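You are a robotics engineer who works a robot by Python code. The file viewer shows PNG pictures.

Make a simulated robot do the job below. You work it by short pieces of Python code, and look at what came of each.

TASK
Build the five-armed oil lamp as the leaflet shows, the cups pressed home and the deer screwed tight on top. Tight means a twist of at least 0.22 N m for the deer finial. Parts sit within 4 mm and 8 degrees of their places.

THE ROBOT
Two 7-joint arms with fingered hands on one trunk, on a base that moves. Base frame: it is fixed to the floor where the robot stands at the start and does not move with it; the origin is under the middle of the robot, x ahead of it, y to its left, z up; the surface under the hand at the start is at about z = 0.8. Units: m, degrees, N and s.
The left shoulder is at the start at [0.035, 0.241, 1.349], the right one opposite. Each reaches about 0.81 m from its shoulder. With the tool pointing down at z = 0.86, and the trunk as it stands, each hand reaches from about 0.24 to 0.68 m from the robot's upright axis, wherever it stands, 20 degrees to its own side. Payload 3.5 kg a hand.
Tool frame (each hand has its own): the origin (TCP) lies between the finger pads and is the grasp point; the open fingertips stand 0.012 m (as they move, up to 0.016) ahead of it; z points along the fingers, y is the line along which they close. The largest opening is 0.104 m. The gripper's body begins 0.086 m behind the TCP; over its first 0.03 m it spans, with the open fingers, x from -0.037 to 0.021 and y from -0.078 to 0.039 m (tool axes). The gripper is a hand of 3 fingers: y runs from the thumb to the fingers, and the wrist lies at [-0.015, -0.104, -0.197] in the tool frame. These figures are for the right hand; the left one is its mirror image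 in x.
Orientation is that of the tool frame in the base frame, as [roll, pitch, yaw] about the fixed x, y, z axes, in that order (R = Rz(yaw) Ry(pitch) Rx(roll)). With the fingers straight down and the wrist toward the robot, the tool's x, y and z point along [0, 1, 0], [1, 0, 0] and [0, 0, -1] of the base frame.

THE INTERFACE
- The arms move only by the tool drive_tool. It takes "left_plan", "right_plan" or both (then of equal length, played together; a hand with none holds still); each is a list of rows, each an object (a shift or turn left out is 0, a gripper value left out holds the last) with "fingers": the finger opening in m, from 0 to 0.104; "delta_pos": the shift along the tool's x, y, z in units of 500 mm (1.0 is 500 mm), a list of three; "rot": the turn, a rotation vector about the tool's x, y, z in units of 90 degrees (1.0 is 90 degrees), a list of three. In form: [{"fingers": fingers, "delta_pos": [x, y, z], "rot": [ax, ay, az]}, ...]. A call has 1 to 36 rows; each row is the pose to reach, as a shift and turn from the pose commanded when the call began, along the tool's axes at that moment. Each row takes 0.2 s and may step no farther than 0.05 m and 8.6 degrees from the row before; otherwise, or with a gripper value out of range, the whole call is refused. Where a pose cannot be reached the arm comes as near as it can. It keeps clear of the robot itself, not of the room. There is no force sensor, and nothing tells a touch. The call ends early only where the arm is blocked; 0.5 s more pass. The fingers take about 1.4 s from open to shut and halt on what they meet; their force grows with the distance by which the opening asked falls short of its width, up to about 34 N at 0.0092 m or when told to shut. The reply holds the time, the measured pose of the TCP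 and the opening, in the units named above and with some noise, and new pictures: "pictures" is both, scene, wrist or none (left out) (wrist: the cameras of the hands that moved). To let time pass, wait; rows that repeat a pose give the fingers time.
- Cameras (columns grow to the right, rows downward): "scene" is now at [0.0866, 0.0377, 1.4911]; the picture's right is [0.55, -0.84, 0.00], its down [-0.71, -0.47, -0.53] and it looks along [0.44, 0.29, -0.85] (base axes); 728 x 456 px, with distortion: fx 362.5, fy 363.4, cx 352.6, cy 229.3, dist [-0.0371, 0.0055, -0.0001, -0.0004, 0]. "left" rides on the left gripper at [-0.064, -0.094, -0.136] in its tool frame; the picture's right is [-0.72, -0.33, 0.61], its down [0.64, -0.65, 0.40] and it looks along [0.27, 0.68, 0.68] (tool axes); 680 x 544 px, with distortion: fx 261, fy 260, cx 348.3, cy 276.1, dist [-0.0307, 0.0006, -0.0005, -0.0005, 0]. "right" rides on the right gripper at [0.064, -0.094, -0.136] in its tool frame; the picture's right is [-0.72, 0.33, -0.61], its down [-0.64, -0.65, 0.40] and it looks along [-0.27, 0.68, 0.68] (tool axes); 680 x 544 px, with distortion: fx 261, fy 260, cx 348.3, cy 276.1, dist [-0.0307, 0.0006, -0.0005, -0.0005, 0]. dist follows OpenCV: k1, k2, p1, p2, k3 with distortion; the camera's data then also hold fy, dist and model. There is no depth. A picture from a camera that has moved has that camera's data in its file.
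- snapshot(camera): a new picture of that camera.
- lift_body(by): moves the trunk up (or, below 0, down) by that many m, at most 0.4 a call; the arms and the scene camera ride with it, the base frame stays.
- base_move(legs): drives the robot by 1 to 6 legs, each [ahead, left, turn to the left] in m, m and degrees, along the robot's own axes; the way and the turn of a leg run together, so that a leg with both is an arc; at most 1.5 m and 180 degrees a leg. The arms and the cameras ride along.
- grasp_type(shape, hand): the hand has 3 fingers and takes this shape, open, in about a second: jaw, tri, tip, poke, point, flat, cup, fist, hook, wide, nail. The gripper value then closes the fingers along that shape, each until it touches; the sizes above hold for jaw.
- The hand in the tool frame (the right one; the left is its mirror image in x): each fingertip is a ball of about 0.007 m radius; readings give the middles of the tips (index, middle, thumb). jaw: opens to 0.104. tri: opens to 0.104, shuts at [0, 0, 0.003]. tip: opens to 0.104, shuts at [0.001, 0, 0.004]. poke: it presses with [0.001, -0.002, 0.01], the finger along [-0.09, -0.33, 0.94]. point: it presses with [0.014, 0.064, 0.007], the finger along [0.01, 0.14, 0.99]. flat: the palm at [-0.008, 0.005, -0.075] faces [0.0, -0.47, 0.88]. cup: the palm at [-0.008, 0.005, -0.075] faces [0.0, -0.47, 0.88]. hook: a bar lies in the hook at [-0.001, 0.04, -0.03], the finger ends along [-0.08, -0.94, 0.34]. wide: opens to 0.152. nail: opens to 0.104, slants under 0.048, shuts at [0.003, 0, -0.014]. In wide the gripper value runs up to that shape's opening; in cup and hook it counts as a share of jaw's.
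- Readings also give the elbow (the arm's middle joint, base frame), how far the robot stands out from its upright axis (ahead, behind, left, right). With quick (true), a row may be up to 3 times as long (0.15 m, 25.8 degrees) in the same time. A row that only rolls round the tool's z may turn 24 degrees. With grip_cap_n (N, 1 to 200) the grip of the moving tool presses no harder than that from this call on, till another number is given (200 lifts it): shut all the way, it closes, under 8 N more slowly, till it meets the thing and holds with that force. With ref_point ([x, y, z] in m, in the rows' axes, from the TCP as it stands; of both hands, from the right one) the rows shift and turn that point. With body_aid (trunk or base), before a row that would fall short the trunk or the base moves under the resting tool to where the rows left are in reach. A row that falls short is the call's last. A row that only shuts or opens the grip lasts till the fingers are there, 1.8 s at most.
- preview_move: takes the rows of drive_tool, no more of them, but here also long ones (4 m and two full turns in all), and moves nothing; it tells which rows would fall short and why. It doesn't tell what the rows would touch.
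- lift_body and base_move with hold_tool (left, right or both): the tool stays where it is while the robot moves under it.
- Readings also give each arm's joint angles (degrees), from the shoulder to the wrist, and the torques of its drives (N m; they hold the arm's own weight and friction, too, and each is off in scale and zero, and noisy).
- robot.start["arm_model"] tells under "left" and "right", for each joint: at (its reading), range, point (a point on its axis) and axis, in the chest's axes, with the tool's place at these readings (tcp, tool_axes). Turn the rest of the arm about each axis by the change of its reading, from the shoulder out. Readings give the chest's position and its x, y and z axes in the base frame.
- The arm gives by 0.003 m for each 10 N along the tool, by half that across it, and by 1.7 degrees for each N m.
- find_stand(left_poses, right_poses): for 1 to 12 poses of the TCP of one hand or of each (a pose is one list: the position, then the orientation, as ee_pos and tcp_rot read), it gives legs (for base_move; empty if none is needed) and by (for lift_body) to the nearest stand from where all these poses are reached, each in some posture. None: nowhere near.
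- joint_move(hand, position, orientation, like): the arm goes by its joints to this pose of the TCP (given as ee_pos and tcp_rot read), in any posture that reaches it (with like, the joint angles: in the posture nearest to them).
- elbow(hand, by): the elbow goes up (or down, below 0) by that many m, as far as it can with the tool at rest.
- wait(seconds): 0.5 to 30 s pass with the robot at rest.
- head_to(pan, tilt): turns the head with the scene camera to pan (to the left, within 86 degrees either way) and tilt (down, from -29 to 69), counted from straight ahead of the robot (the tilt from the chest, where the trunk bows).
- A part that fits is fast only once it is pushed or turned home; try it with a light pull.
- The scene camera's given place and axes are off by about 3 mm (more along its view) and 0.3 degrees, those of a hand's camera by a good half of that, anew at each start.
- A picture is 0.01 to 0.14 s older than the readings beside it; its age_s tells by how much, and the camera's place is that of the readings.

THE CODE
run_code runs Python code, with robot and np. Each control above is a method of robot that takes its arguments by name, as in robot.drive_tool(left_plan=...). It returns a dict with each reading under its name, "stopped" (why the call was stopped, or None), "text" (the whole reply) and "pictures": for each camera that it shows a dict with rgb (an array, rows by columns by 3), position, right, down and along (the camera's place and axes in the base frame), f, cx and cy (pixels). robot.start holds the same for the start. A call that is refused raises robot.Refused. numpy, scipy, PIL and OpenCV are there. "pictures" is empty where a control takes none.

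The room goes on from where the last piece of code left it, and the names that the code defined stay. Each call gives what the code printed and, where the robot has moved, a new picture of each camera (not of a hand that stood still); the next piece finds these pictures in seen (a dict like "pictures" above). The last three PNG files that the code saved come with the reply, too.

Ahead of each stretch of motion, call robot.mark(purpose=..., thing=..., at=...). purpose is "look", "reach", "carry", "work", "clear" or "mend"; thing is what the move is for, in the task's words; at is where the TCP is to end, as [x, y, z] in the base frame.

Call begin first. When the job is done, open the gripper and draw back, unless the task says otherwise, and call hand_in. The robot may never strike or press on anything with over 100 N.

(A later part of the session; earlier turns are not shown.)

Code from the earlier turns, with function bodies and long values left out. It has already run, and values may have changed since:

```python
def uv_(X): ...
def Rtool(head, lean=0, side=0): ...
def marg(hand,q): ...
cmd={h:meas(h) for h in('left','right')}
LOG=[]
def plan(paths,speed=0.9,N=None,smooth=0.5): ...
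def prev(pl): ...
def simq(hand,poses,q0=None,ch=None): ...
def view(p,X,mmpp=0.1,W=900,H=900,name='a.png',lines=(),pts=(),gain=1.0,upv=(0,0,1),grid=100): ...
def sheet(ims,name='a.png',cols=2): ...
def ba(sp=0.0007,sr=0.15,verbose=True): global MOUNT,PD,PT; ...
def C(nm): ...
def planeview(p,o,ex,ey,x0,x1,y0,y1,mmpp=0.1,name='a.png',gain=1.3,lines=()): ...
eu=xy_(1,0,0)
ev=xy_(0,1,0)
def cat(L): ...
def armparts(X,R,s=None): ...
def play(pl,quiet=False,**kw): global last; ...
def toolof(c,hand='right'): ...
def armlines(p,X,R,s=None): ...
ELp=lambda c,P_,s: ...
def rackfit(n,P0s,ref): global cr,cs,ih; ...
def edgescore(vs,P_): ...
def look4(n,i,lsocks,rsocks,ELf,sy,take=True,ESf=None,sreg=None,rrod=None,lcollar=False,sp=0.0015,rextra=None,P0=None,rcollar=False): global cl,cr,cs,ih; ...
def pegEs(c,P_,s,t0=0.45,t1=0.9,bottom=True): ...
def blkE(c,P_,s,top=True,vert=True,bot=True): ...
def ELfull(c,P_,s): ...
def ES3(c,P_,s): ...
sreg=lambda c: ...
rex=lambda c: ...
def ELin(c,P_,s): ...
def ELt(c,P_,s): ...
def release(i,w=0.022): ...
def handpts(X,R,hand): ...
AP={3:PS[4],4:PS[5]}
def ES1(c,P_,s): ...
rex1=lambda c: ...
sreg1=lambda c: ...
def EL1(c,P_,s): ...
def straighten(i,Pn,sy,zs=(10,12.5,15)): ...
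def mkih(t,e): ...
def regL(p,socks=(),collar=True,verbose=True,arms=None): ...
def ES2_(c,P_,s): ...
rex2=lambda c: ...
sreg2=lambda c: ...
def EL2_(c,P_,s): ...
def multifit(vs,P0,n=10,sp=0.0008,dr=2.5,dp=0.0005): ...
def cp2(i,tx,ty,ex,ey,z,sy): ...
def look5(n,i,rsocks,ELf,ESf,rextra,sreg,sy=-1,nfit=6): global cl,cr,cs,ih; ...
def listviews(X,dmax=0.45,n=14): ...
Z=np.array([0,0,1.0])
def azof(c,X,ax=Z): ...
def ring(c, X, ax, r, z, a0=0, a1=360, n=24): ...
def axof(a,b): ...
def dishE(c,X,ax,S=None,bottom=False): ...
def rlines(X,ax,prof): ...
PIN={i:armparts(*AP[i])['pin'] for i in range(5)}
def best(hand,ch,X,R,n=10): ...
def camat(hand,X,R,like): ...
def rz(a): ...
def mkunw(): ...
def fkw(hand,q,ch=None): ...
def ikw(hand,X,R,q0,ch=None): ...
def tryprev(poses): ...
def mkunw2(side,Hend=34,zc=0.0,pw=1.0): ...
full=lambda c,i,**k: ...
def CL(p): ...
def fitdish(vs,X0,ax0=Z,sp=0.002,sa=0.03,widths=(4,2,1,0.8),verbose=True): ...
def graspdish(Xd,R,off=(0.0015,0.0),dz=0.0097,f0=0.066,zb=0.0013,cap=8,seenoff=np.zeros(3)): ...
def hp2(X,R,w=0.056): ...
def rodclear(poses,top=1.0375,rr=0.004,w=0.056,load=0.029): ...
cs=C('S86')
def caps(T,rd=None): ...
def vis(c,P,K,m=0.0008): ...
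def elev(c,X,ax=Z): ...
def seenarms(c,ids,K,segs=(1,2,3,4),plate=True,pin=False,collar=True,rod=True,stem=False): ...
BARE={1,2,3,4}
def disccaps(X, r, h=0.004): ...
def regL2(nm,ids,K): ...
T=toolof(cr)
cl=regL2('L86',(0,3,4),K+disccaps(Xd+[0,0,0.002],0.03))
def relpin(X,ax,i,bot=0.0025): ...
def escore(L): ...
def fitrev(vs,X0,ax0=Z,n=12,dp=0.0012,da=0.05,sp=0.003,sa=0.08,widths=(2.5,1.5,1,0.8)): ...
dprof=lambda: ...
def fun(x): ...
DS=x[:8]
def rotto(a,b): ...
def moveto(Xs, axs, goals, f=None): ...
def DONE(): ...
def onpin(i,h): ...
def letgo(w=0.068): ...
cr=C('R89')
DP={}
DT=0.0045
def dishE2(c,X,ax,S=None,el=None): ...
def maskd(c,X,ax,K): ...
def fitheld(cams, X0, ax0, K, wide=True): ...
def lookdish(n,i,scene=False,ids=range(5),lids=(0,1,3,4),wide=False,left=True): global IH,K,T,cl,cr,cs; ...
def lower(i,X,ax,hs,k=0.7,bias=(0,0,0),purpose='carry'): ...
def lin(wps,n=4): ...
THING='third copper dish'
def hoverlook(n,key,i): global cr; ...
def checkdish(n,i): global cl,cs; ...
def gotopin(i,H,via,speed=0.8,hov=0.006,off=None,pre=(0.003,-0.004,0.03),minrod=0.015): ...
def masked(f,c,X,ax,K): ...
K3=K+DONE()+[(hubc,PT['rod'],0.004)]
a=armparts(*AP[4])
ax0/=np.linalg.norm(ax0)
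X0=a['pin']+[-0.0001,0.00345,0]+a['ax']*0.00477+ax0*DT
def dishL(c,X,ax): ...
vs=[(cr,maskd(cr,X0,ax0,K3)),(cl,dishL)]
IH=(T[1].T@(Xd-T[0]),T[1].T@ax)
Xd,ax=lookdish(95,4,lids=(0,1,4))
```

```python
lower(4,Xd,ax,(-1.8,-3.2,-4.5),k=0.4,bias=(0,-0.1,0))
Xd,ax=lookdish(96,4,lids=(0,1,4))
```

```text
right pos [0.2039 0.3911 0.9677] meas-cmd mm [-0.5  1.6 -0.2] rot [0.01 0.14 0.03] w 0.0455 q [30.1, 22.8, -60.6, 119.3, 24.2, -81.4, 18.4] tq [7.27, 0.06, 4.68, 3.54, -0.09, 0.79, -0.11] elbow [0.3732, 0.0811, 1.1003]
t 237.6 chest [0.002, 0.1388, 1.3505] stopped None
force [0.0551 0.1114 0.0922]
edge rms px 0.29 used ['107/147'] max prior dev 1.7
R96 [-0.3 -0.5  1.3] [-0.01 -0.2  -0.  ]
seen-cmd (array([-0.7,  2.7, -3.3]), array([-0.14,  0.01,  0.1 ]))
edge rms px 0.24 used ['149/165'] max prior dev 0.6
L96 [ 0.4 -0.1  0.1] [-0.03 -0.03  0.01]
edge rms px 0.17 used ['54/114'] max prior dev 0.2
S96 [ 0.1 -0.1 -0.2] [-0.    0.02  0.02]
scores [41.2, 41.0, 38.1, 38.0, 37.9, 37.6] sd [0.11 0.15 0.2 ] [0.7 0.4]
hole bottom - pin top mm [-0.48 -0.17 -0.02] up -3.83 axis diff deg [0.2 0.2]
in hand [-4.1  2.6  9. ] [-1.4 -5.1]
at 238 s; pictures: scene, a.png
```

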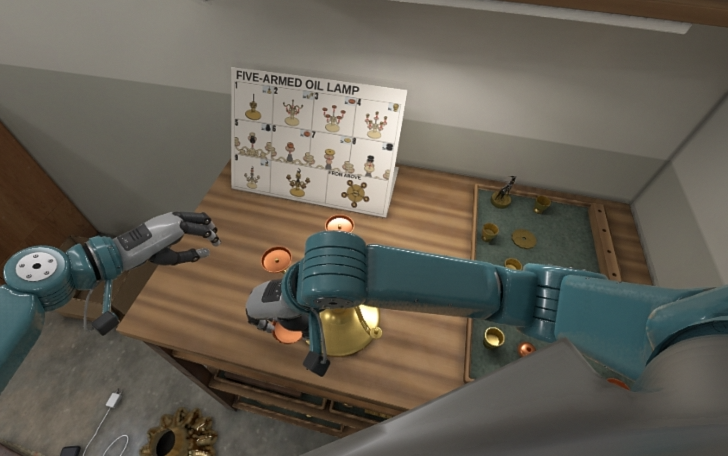

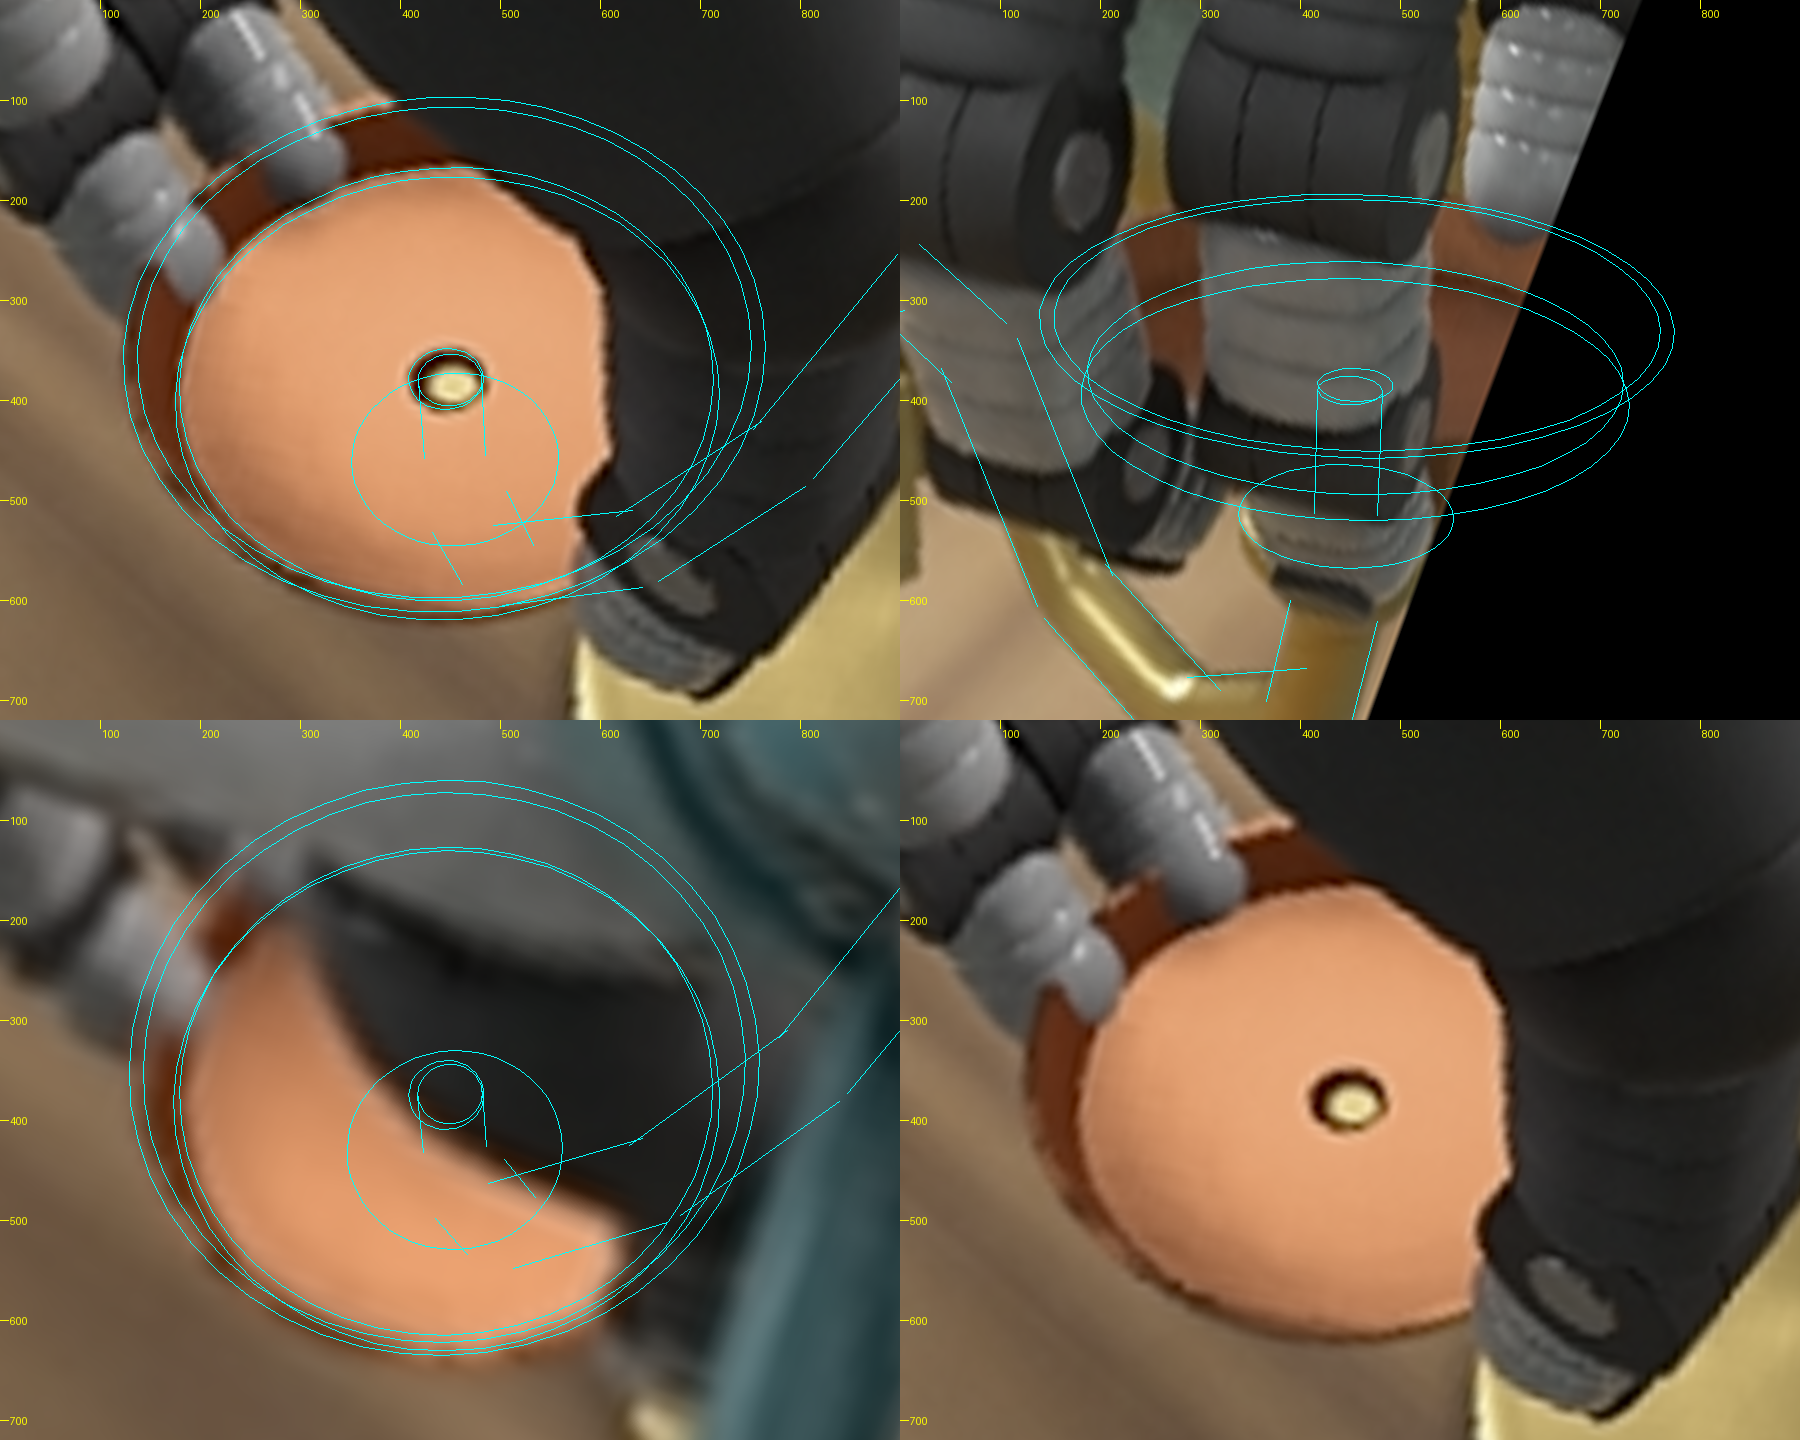

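```python
lower(4,Xd,ax,(-7,-11,-13.0),k=0.0,bias=(-0.2,0,0)); BARE.discard(4)
Xd,ax=lookdish(97,4,lids=(0,1,4))
c=C('R93')
for k in('d4','d5'):
    X_,a_=fitrev([(c,maskd(c,PT[k],Z,caps(toolof(c),LOG[-7][1])))],PT[k],n=8,dp=0.0015,da=0,sa=0.002); print(k,X_,uv_(X_),(X_-PT[k])*1000)
sheet([view(c,(PT['d4']+PT['d5'])/2,0.2,1300,900,None,gain=1.8)['im'],view(C('R85'),PT['d5'],0.14,1300,900,None,gain=1.8)['im']],'b.png',1)
```

```text
right pos [0.2054 0.3904 0.9583] meas-cmd mm [ 0.4  0.8 -0.4] rot [-0.03 -0.08 -0.08] w 0.0455 q [29.4, 23.1, -60.9, 118.2, 23.7, -79.8, 18.0] tq [7.23, 0.18, 4.47, 3.64, -0.13, 0.79, -0.07] elbow [0.373, 0.0768, 1.0996]
t 238.6 chest [0.002, 0.1389, 1.3505] stopped None
force [ 0.0055 -0.1274  0.1552]
edge rms px 0.30 used ['102/142'] max prior dev 1.3
R97 [-1.9 -1.1  1.1] [ 0.01 -0.12  0.1 ]
seen-cmd (array([-0. ,  2.4, -2.5]), array([-0.09,  0.11,  0.14]))
edge rms px 0.23 used ['137/150'] max prior dev 0.6
L97 [ 0.4 -0.   0.3] [-0.03 -0.    0.  ]
edge rms px 0.18 used ['52/108'] max prior dev 0.1
S97 [ 0.1 -0.1 -0.2] [0.   0.01 0.02]
scores [39.9, 39.9, 39.8, 39.8, 39.3, 38.1] sd [0.11 0.17 0.23] [0.7 0.4]
hole bottom - pin top mm [ 0.42 -0.18  0.02] up -12.42 axis diff deg [ 1.1 -0.2]
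in hand [-4.1  2.8  9.2] [-2.1 -5.6]
scores [36.3, 36.3, 36.3, 36.3, 36.3, 35.2, 25.3, 25.2] sd [0.26 0.2  0.37] [0.1 0.1]
d4 [ 0.4576 -0.1253  0.8133] [ 0.3919 -0.2674  0.8133] [-0.3457  1.2909  1.2414]
scores [50.0, 50.0, 50.0, 50.0, 50.0, 28.6, 28.4, 26.5] sd [2.59 0.9  2.29] [0.1 0.1]
d5 [ 0.5924 -0.1049  0.8131] [ 0.526  -0.2921  0.8131] [0.5859 1.3634 0.2515]
at 239 s; pictures: scene, right, a.png, b.png
```

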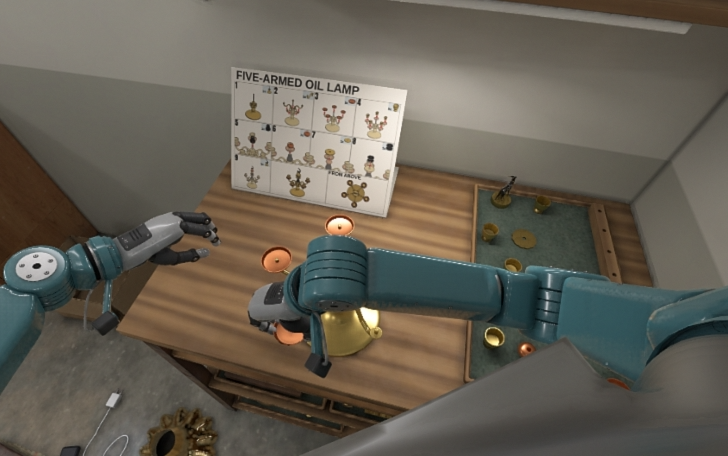

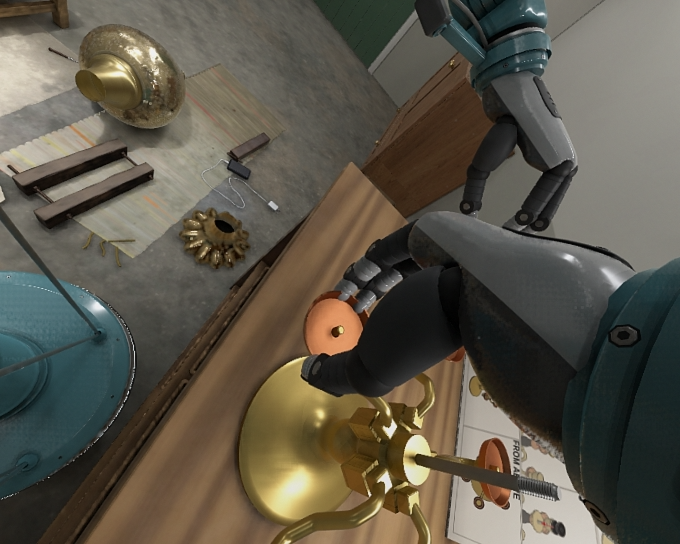

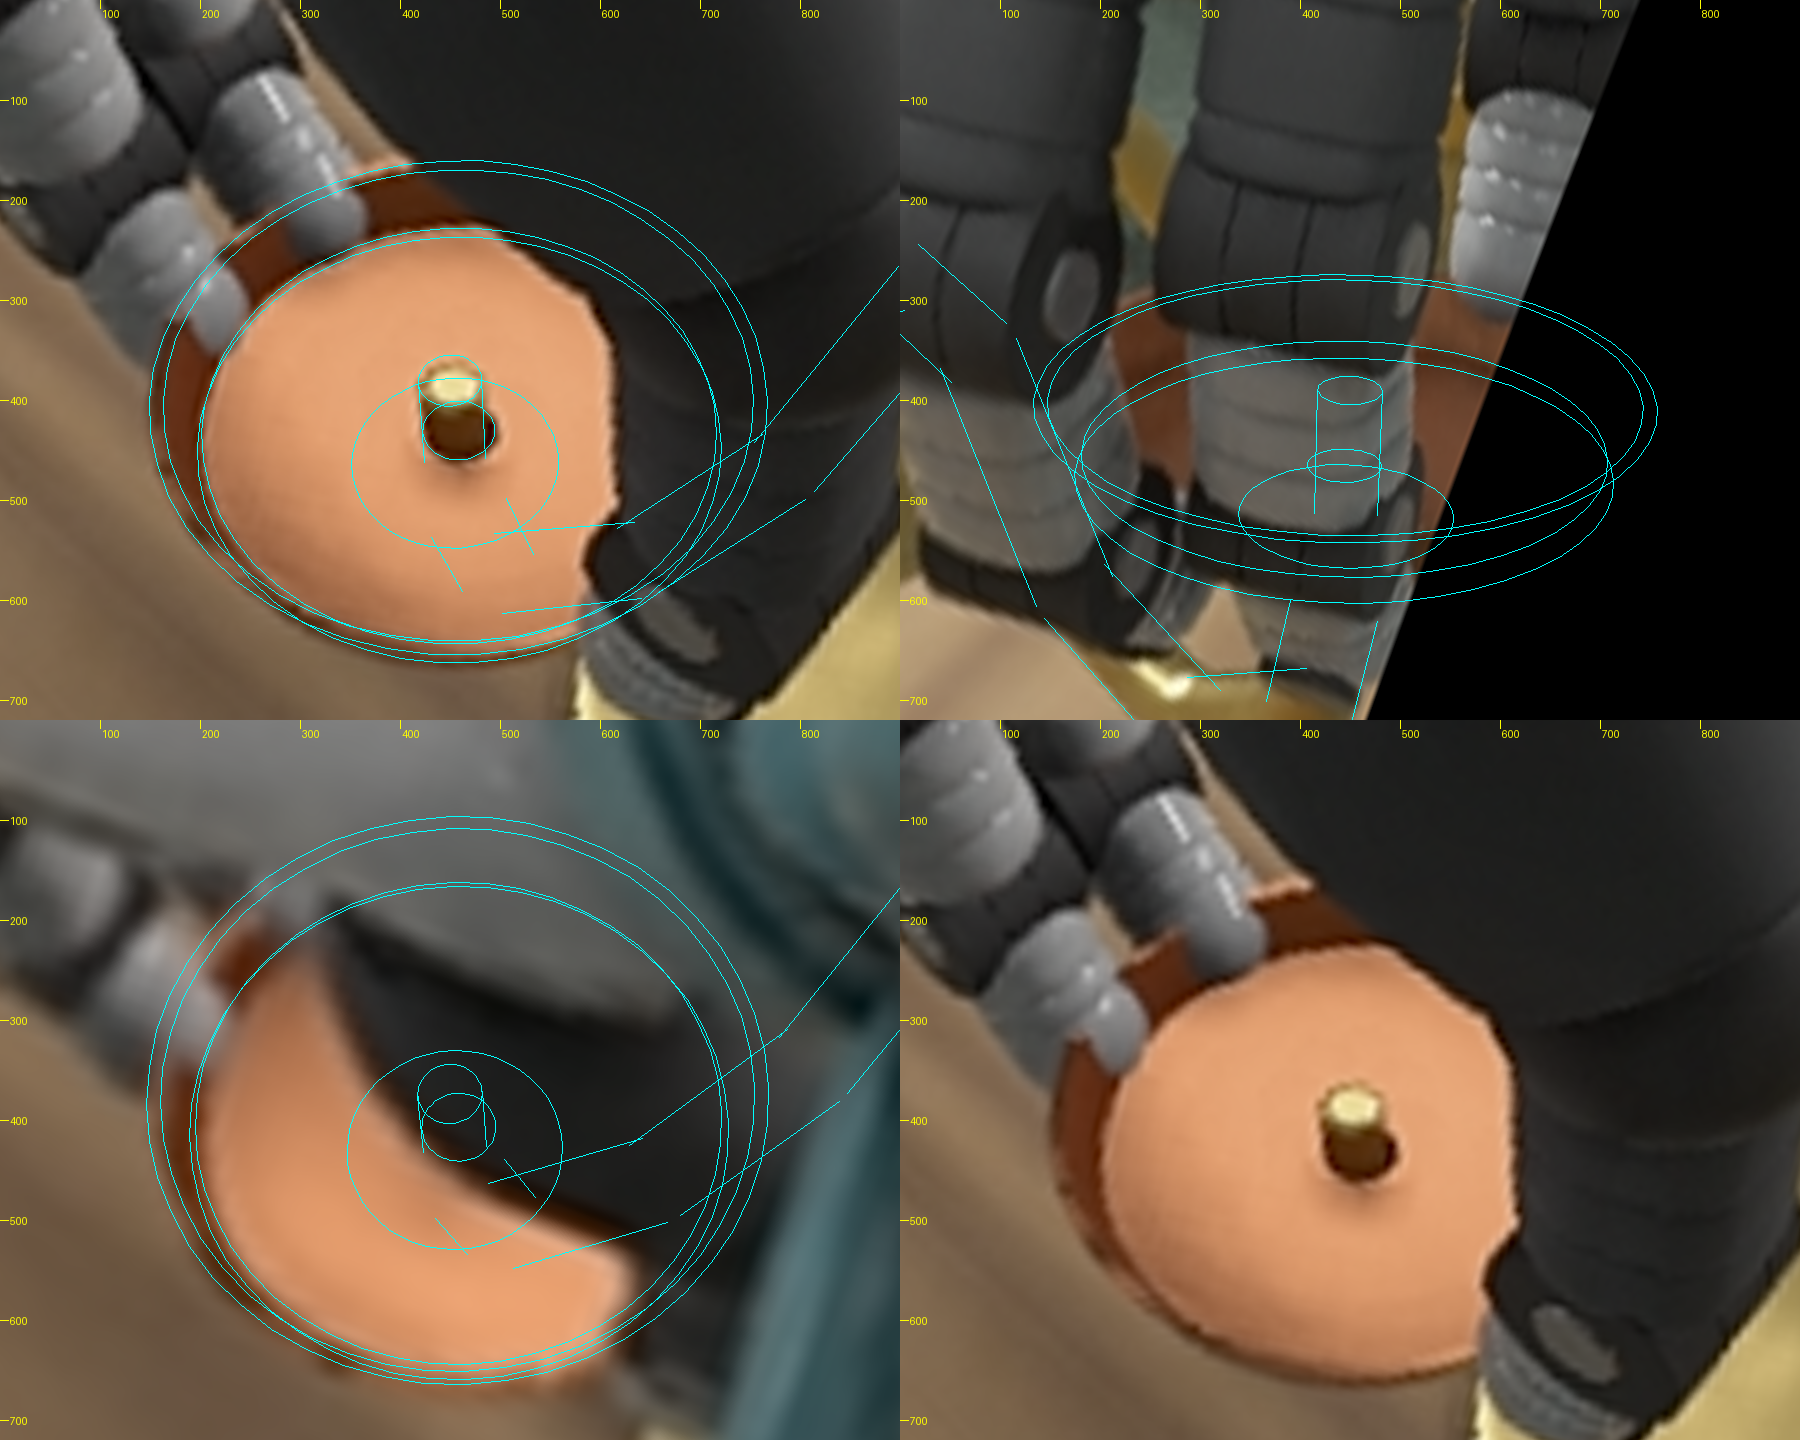

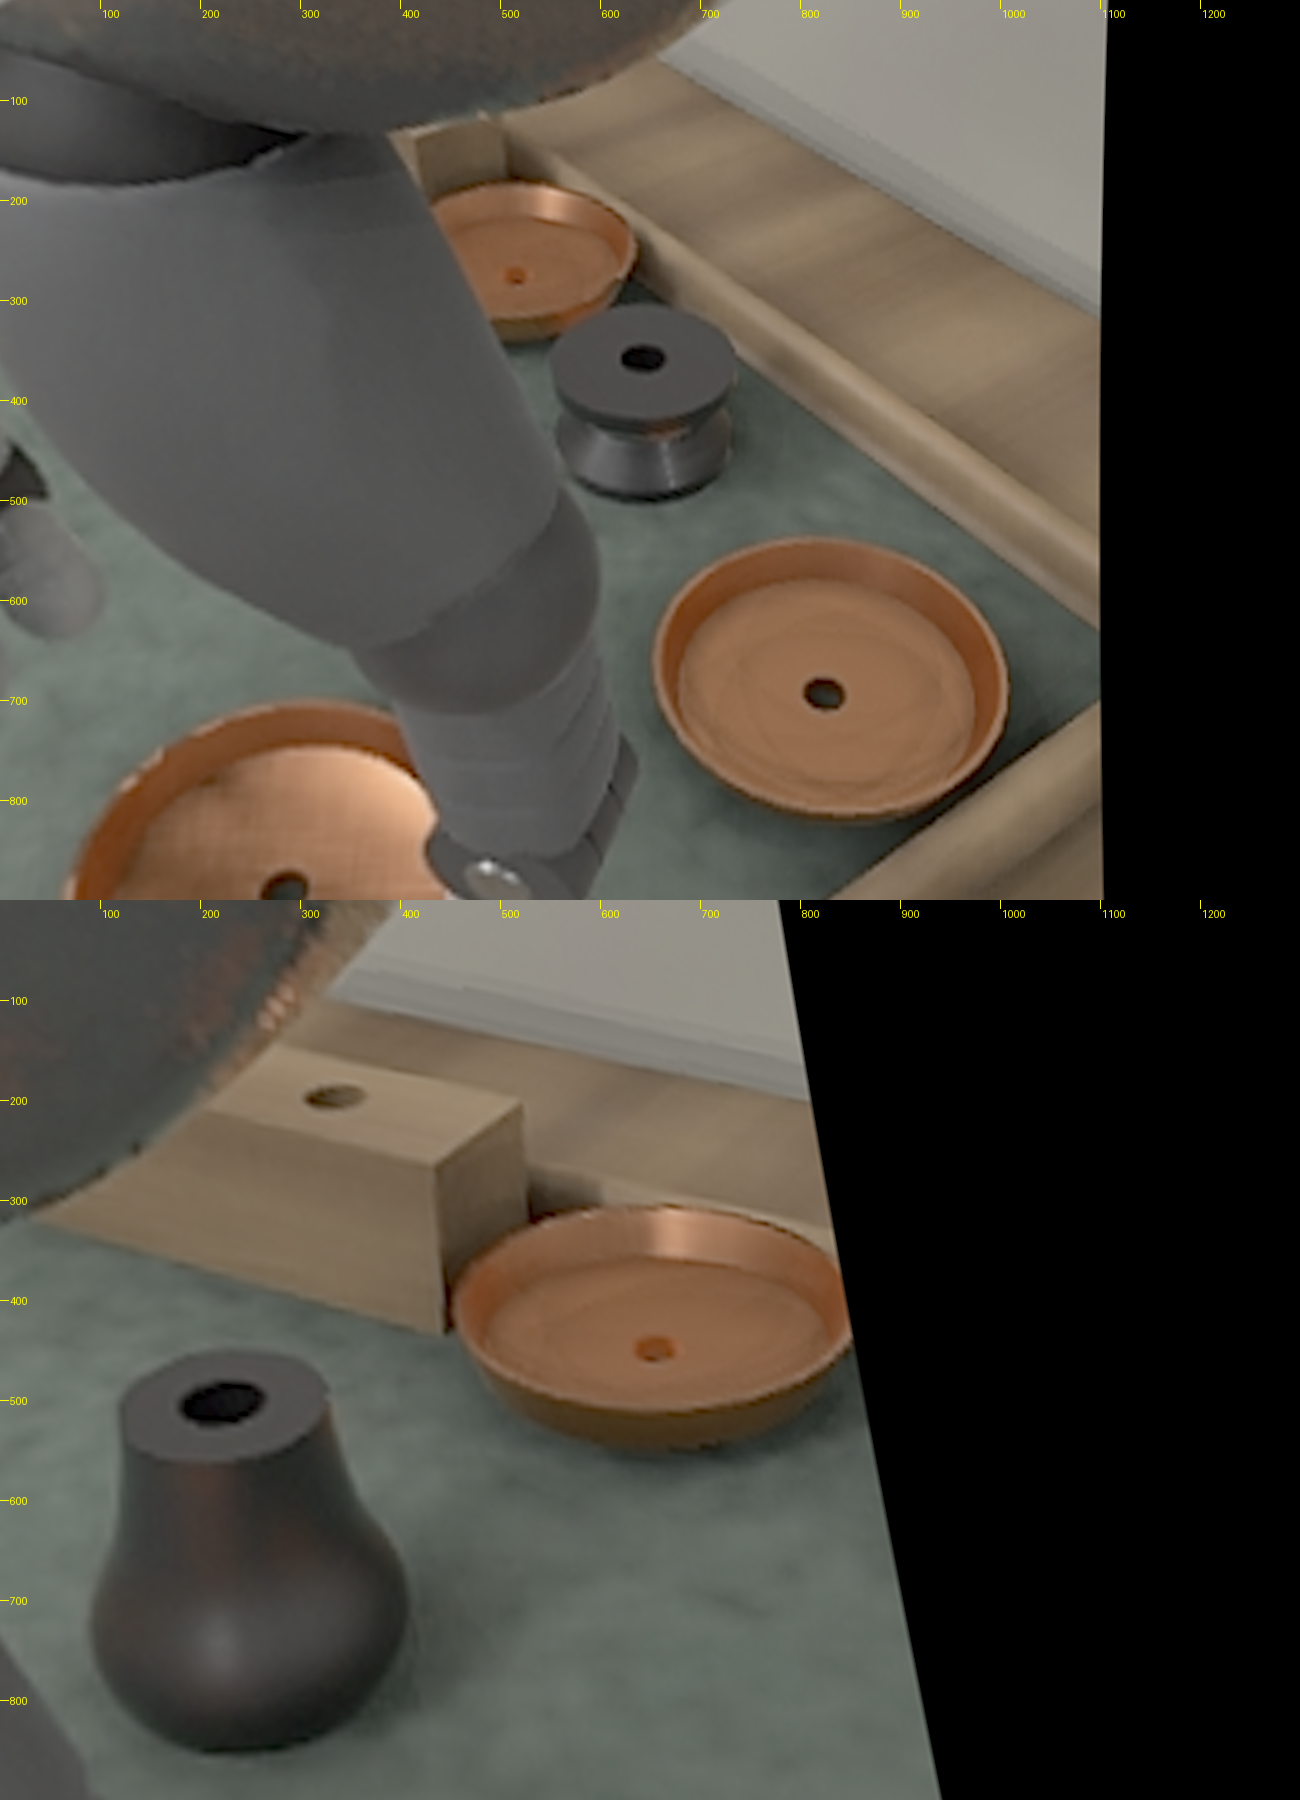

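```python
d5=np.array(uv_(PT['d5'])); d4=np.array(uv_(PT['d4']))
def cl2(u,v,r): return [(u+r*np.cos(t),v+r*np.sin(t)) for t in np.linspace(0,2*np.pi,40)]
ims=[planeview(C(n),np.array([0,0,z]),eu,ev,0.35,0.60,-0.42,-0.22,mmpp=0.25,name=None,gain=1.8) for n,z in (('R93',0.8085),('R7',0.8085),('R93',0.80),('R65',0.8085))]
sheet(ims,'a.png',2)
```

```text
at 239 s; pictures: a.png
```

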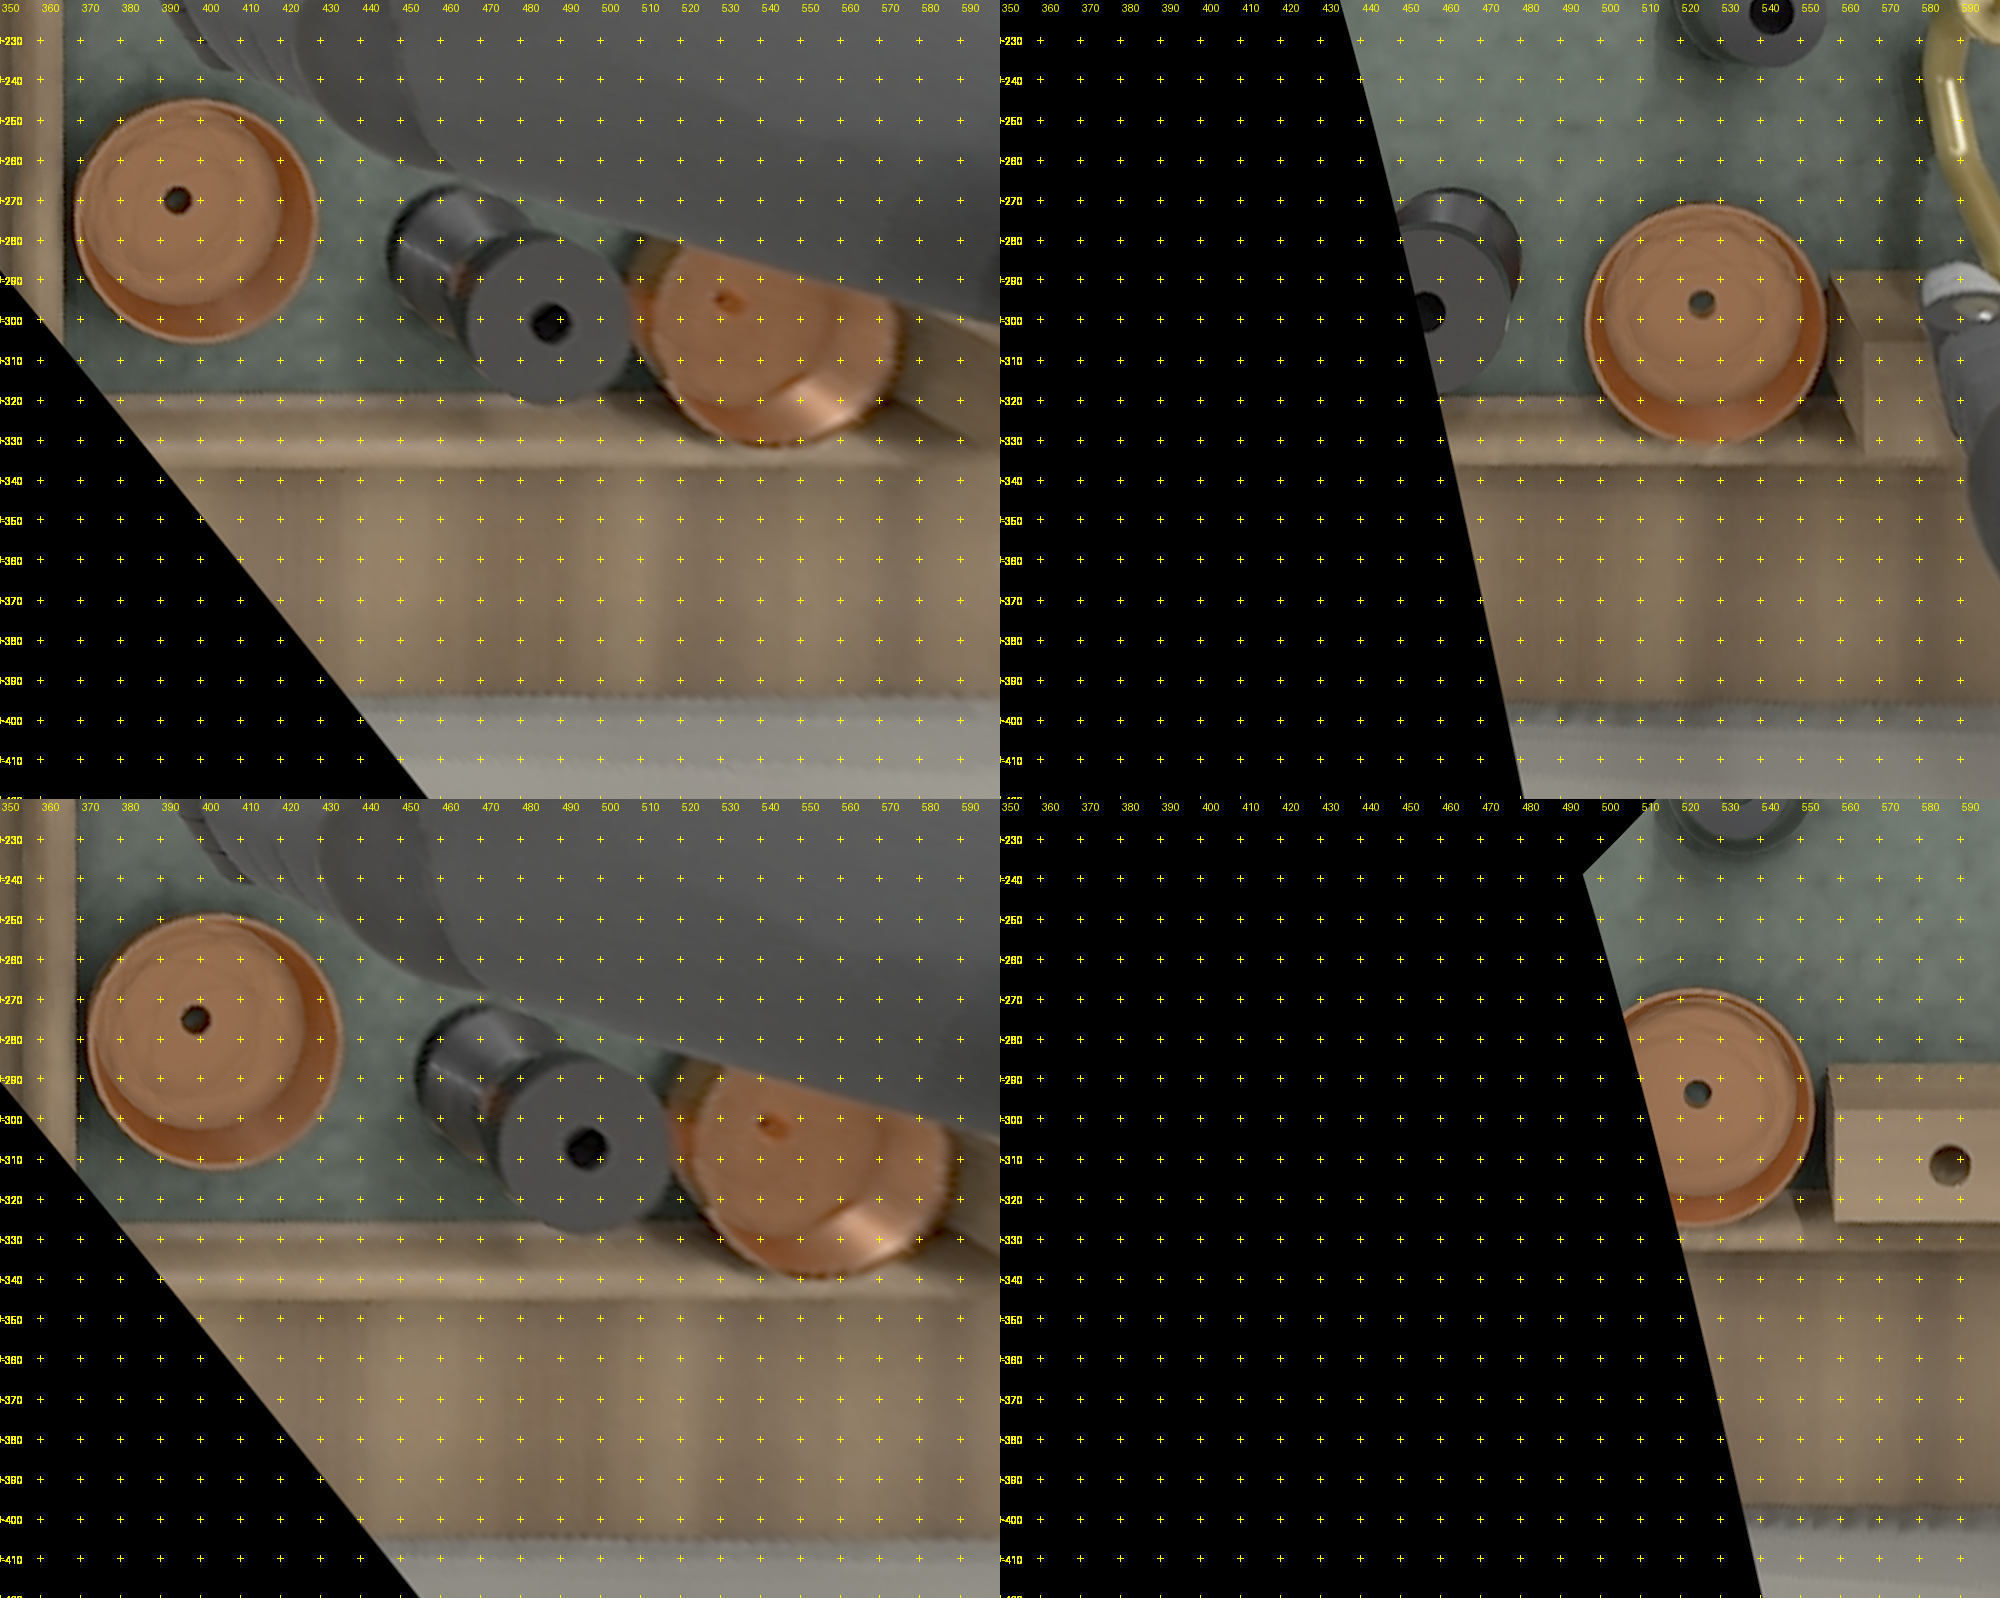

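```python
R5=Rtool(54,0,-8); ex5=Rtool(54)[:,0]
Xh=PT['d5']+0.0055*ex5+[0,0,0.04]; X,R=cmd['right']
w=[(X+[0,0,0.045],R,0.066),(np.array([0.25,0.32,1.005]),Rtool(112)),(np.array([0.34,0.268,1.005]),Rtool(105)),(np.array([0.45,0.19,0.995]),Rtool(72)),(np.array([0.54,0.03,0.945]),Rtool(56,0,-5)),(Xh+[-0.005,0.015,0.045],R5),(Xh,R5,0.062)]
pl=plan({'right':w},speed=0.9); r=prev(pl); print(rodclear(pl['right'],w=0.066)); qq=simq('right',pl['right']); print(qq[-1][0].round(0),uv_(qq[-1][2]),'wrist v',min(uv_(X_+R_@[-0.015,-0.104,-0.197])[1] for X_,R_,f in pl['right']),uv_(Xh+R5@[0.064,-0.094,-0.136]))
assert 'every row' in r['text'] and qq[-1][0][1]<100
letgo(0.066); THING='fourth copper dish'; robot.mark(purpose='reach',thing=THING,at=Xh.tolist())
pl=plan({'right':w},speed=0.9); play(pl)
Xd=hoverlook(98,'d5',4)
```

```text
20 rows; right hand would fall short: row 20 (row 20: joint 3, 7 at its end (1 is at the shoulder); short by 0.012 m and 1.0 degrees; another posture of the arm reaches the last pose; with body_aid the robot looks for a place from which the rows are in reach)
right fingertips at the last pose, as now bent (base frame): [[0.6, -0.076, 0.846], [0.614, -0.085, 0.849], [0.568, -0.128, 0.848]]
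0.03342278966857423
[  58.   91. -141.   86.  -84.  -33.  172.] [ 0.3772 -0.3001  1.3246] wrist v -0.3380628744832169 [ 0.3976 -0.2752  0.9786]
Traceback (most recent call last):
  File "code197", line 5, in <module>
    assert 'every row' in r['text'] and qq[-1][0][1]<100
           ^^^^^^^^^^^^^^^^^^^^^^^^^^^^^^^^^^^^^^^^^^^^^
AssertionError
at 239 s; pictures: scene
```

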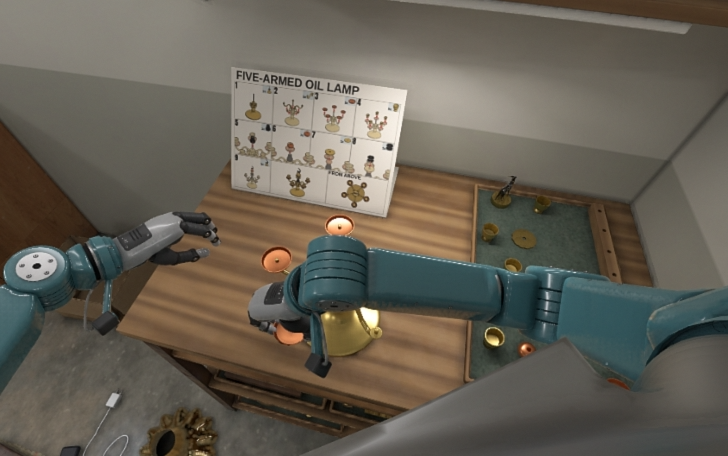

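```python
import itertools,time
def evalw(w,speed=0.9,tail=()):
    p=plan({'right':w},speed=speed)['right']; qq=simq('right',p+list(tail)); m=min(marg('right',q[0]) for q in qq); e=max(q[1] for q in qq)
    dq=max(np.abs(np.diff(np.array([q[0] for q in qq]),axis=0)).max(1))
    return p,qq,m,e,dq
res=[]
for h1,h2,h3,x1,z2 in itertools.product((85,105),(70,90,105),(54,70,85),(0.45,0.50),(0.92,0.96)):
    w_=[(X+[0,0,0.045],R,0.066),(np.array([0.25,0.32,1.005]),Rtool(112)),(np.array([0.35,0.268,1.005]),Rtool(108)),(np.array([x1,0.18,0.99]),Rtool(h1)),(np.array([0.56,0.03,z2]),Rtool(h2,0,-5)),(Xh+[-0.005,0.03,0.04],Rtool(h3,0,-8)),(Xh,R5,0.062)]
    p,qq,m,e,dq=evalw(w_,tail=[(Xh-[0,0,0.03],R5,0)]); res.append((m,(h1,h2,h3,x1,z2),len(p),qq[-1][0].round(0),round(dq),round(min(uv_(X_+R_@[-0.015,-0.104,-0.197])[1] for X_,R_,f in p),3),w_))
res.sort(key=lambda t:-t[0])
for r_ in res[:16]: print(r_[:-1])
```

```text
(np.float64(8.789945670266235), (85, 105, 54, 0.45, 0.96), 22, array([  4.,  84., -89.,  77.,  91.,  34.,  -1.]), 15, np.float64(-0.338))
(np.float64(8.787968415361064), (85, 90, 70, 0.5, 0.96), 20, array([-25.,  83., -56.,  77.,  86.,  30.,  -0.]), 18, np.float64(-0.338))
(np.float64(8.7718079360574), (85, 90, 70, 0.5, 0.92), 20, array([-28.,  83., -52.,  77.,  86.,  30.,  -0.]), 17, np.float64(-0.338))
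(np.float64(8.763531186446784), (85, 105, 54, 0.45, 0.92), 22, array([ -7.,  84., -77.,  77.,  89.,  33.,  -1.]), 15, np.float64(-0.338))
(np.float64(8.759528341829537), (105, 70, 85, 0.45, 0.92), 21, array([  23.,   84., -110.,   77.,   93.,   36.,   -1.]), 30, np.float64(-0.348))
(np.float64(8.756656499407029), (85, 90, 85, 0.5, 0.96), 22, array([-29.,  83., -51.,  77.,  86.,  30.,  -0.]), 18, np.float64(-0.348))
(np.float64(8.749304292367071), (85, 105, 85, 0.45, 0.92), 22, array([-14.,  84., -68.,  77.,  88.,  32.,  -1.]), 15, np.float64(-0.348))
(np.float64(8.744697407105093), (85, 105, 70, 0.45, 0.96), 21, array([ -1.,  84., -83.,  77.,  90.,  33.,  -1.]), 15, np.float64(-0.338))
(np.float64(8.743787195533656), (85, 90, 70, 0.45, 0.92), 20, array([  29.,   84., -117.,   77.,   94.,   37.,   -0.]), 16, np.float64(-0.338))
(np.float64(8.741934863703108), (85, 90, 54, 0.5, 0.92), 21, array([-24.,  83., -56.,  77.,  86.,  30.,  -0.]), 20, np.float64(-0.338))
(np.float64(8.741669515362275), (85, 90, 85, 0.45, 0.92), 21, array([  22.,   84., -109.,   77.,   93.,   36.,   -1.]), 17, np.float64(-0.348))
(np.float64(8.733866139469427), (85, 90, 70, 0.45, 0.96), 20, array([  35.,   83., -124.,   77.,   95.,   37.,   -0.]), 15, np.float64(-0.338))
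(np.float64(8.732388412389355), (85, 90, 54, 0.45, 0.92), 20, array([  35.,   83., -124.,   77.,   95.,   37.,   -0.]), 18, np.float64(-0.338))
(np.float64(8.720881094647353), (105, 70, 70, 0.45, 0.92), 19, array([  34.,   84., -122.,   77.,   94.,   37.,   -0.]), 32, np.float64(-0.338))
(np.float64(8.720411728277469), (85, 90, 85, 0.45, 0.96), 21, array([  23.,   84., -111.,   77.,   93.,   36.,   -1.]), 17, np.float64(-0.348))
(np.float64(8.710253790268865), (85, 105, 70, 0.45, 0.92), 21, array([-10.,  84., -73.,  77.,  89.,  32.,  -1.]), 15, np.float64(-0.338))
at 239 s; pictures: none, as the robot has not moved
```

```python
w=[r_[-1] for r_ in res if r_[1]==(85,90,70,0.5,0.96)][0]
pl=plan({'right':w},speed=0.9); r=prev(pl); print(rodclear(pl['right'],w=0.066)); assert 'every row' in r['text']
letgo(0.066); THING='fourth copper dish'; robot.mark(purpose='reach',thing=THING,at=Xh.tolist())
pl=plan({'right':w},speed=0.9); play(pl)
Xd=hoverlook(98,'d5',4)
```

```text
20 rows; every row is in reach
right fingertips at the last pose, as now bent (base frame): [[0.6, -0.076, 0.846], [0.614, -0.085, 0.849], [0.568, -0.128, 0.848]]
0.03132137768593114
width 0.0672
right pos [ 0.5876 -0.1028  0.8513] meas-cmd mm [ 0.2  0.3 -1.5] rot [-0.   0.   0.1] w 0.0601 q [128.5, 138.8, -146.7, 83.6, 94.2, -27.6, -60.0] tq [-3.77, -6.62, 5.87, 1.76, 0.25, 0.65, -0.04] elbow [0.2912, -0.2383, 1.2014]
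t 245.6 chest [0.002, 0.1388, 1.3502] stopped None
scores [32.6, 32.6, 32.5, 32.5, 32.5, 32.5, 16.2, 10.1] sd [0.37 0.15 0.5 ] [0.2 0.2]
[ 0.5924 -0.107   0.8119] [ 0.5058 -0.6625 -0.924 ] (array([ 1.2,  0.3, -1.6]), array([-0.2 ,  0.07,  0.28]))
edge rms px 0.28 used ['203/236'] max prior dev 0.2
L98 [0.1 0.1 0.1] [-0.02  0.01 -0.01]
edge rms px 0.28 used ['252/276'] max prior dev 0.7
S98 [-0.8 -0.9 -1. ] [-0.02  0.07  0.03]
scores [38.0, 38.0, 37.9, 37.8, 37.8, 36.8] sd [0.11 0.1  0.09] [0.3 0.2]
hole bottom - pin top mm [ 0.28 -0.92  0.02] up -13.30 axis diff deg [ 0.8 -0.7]
at 246 s; pictures: scene, right, a.png
```

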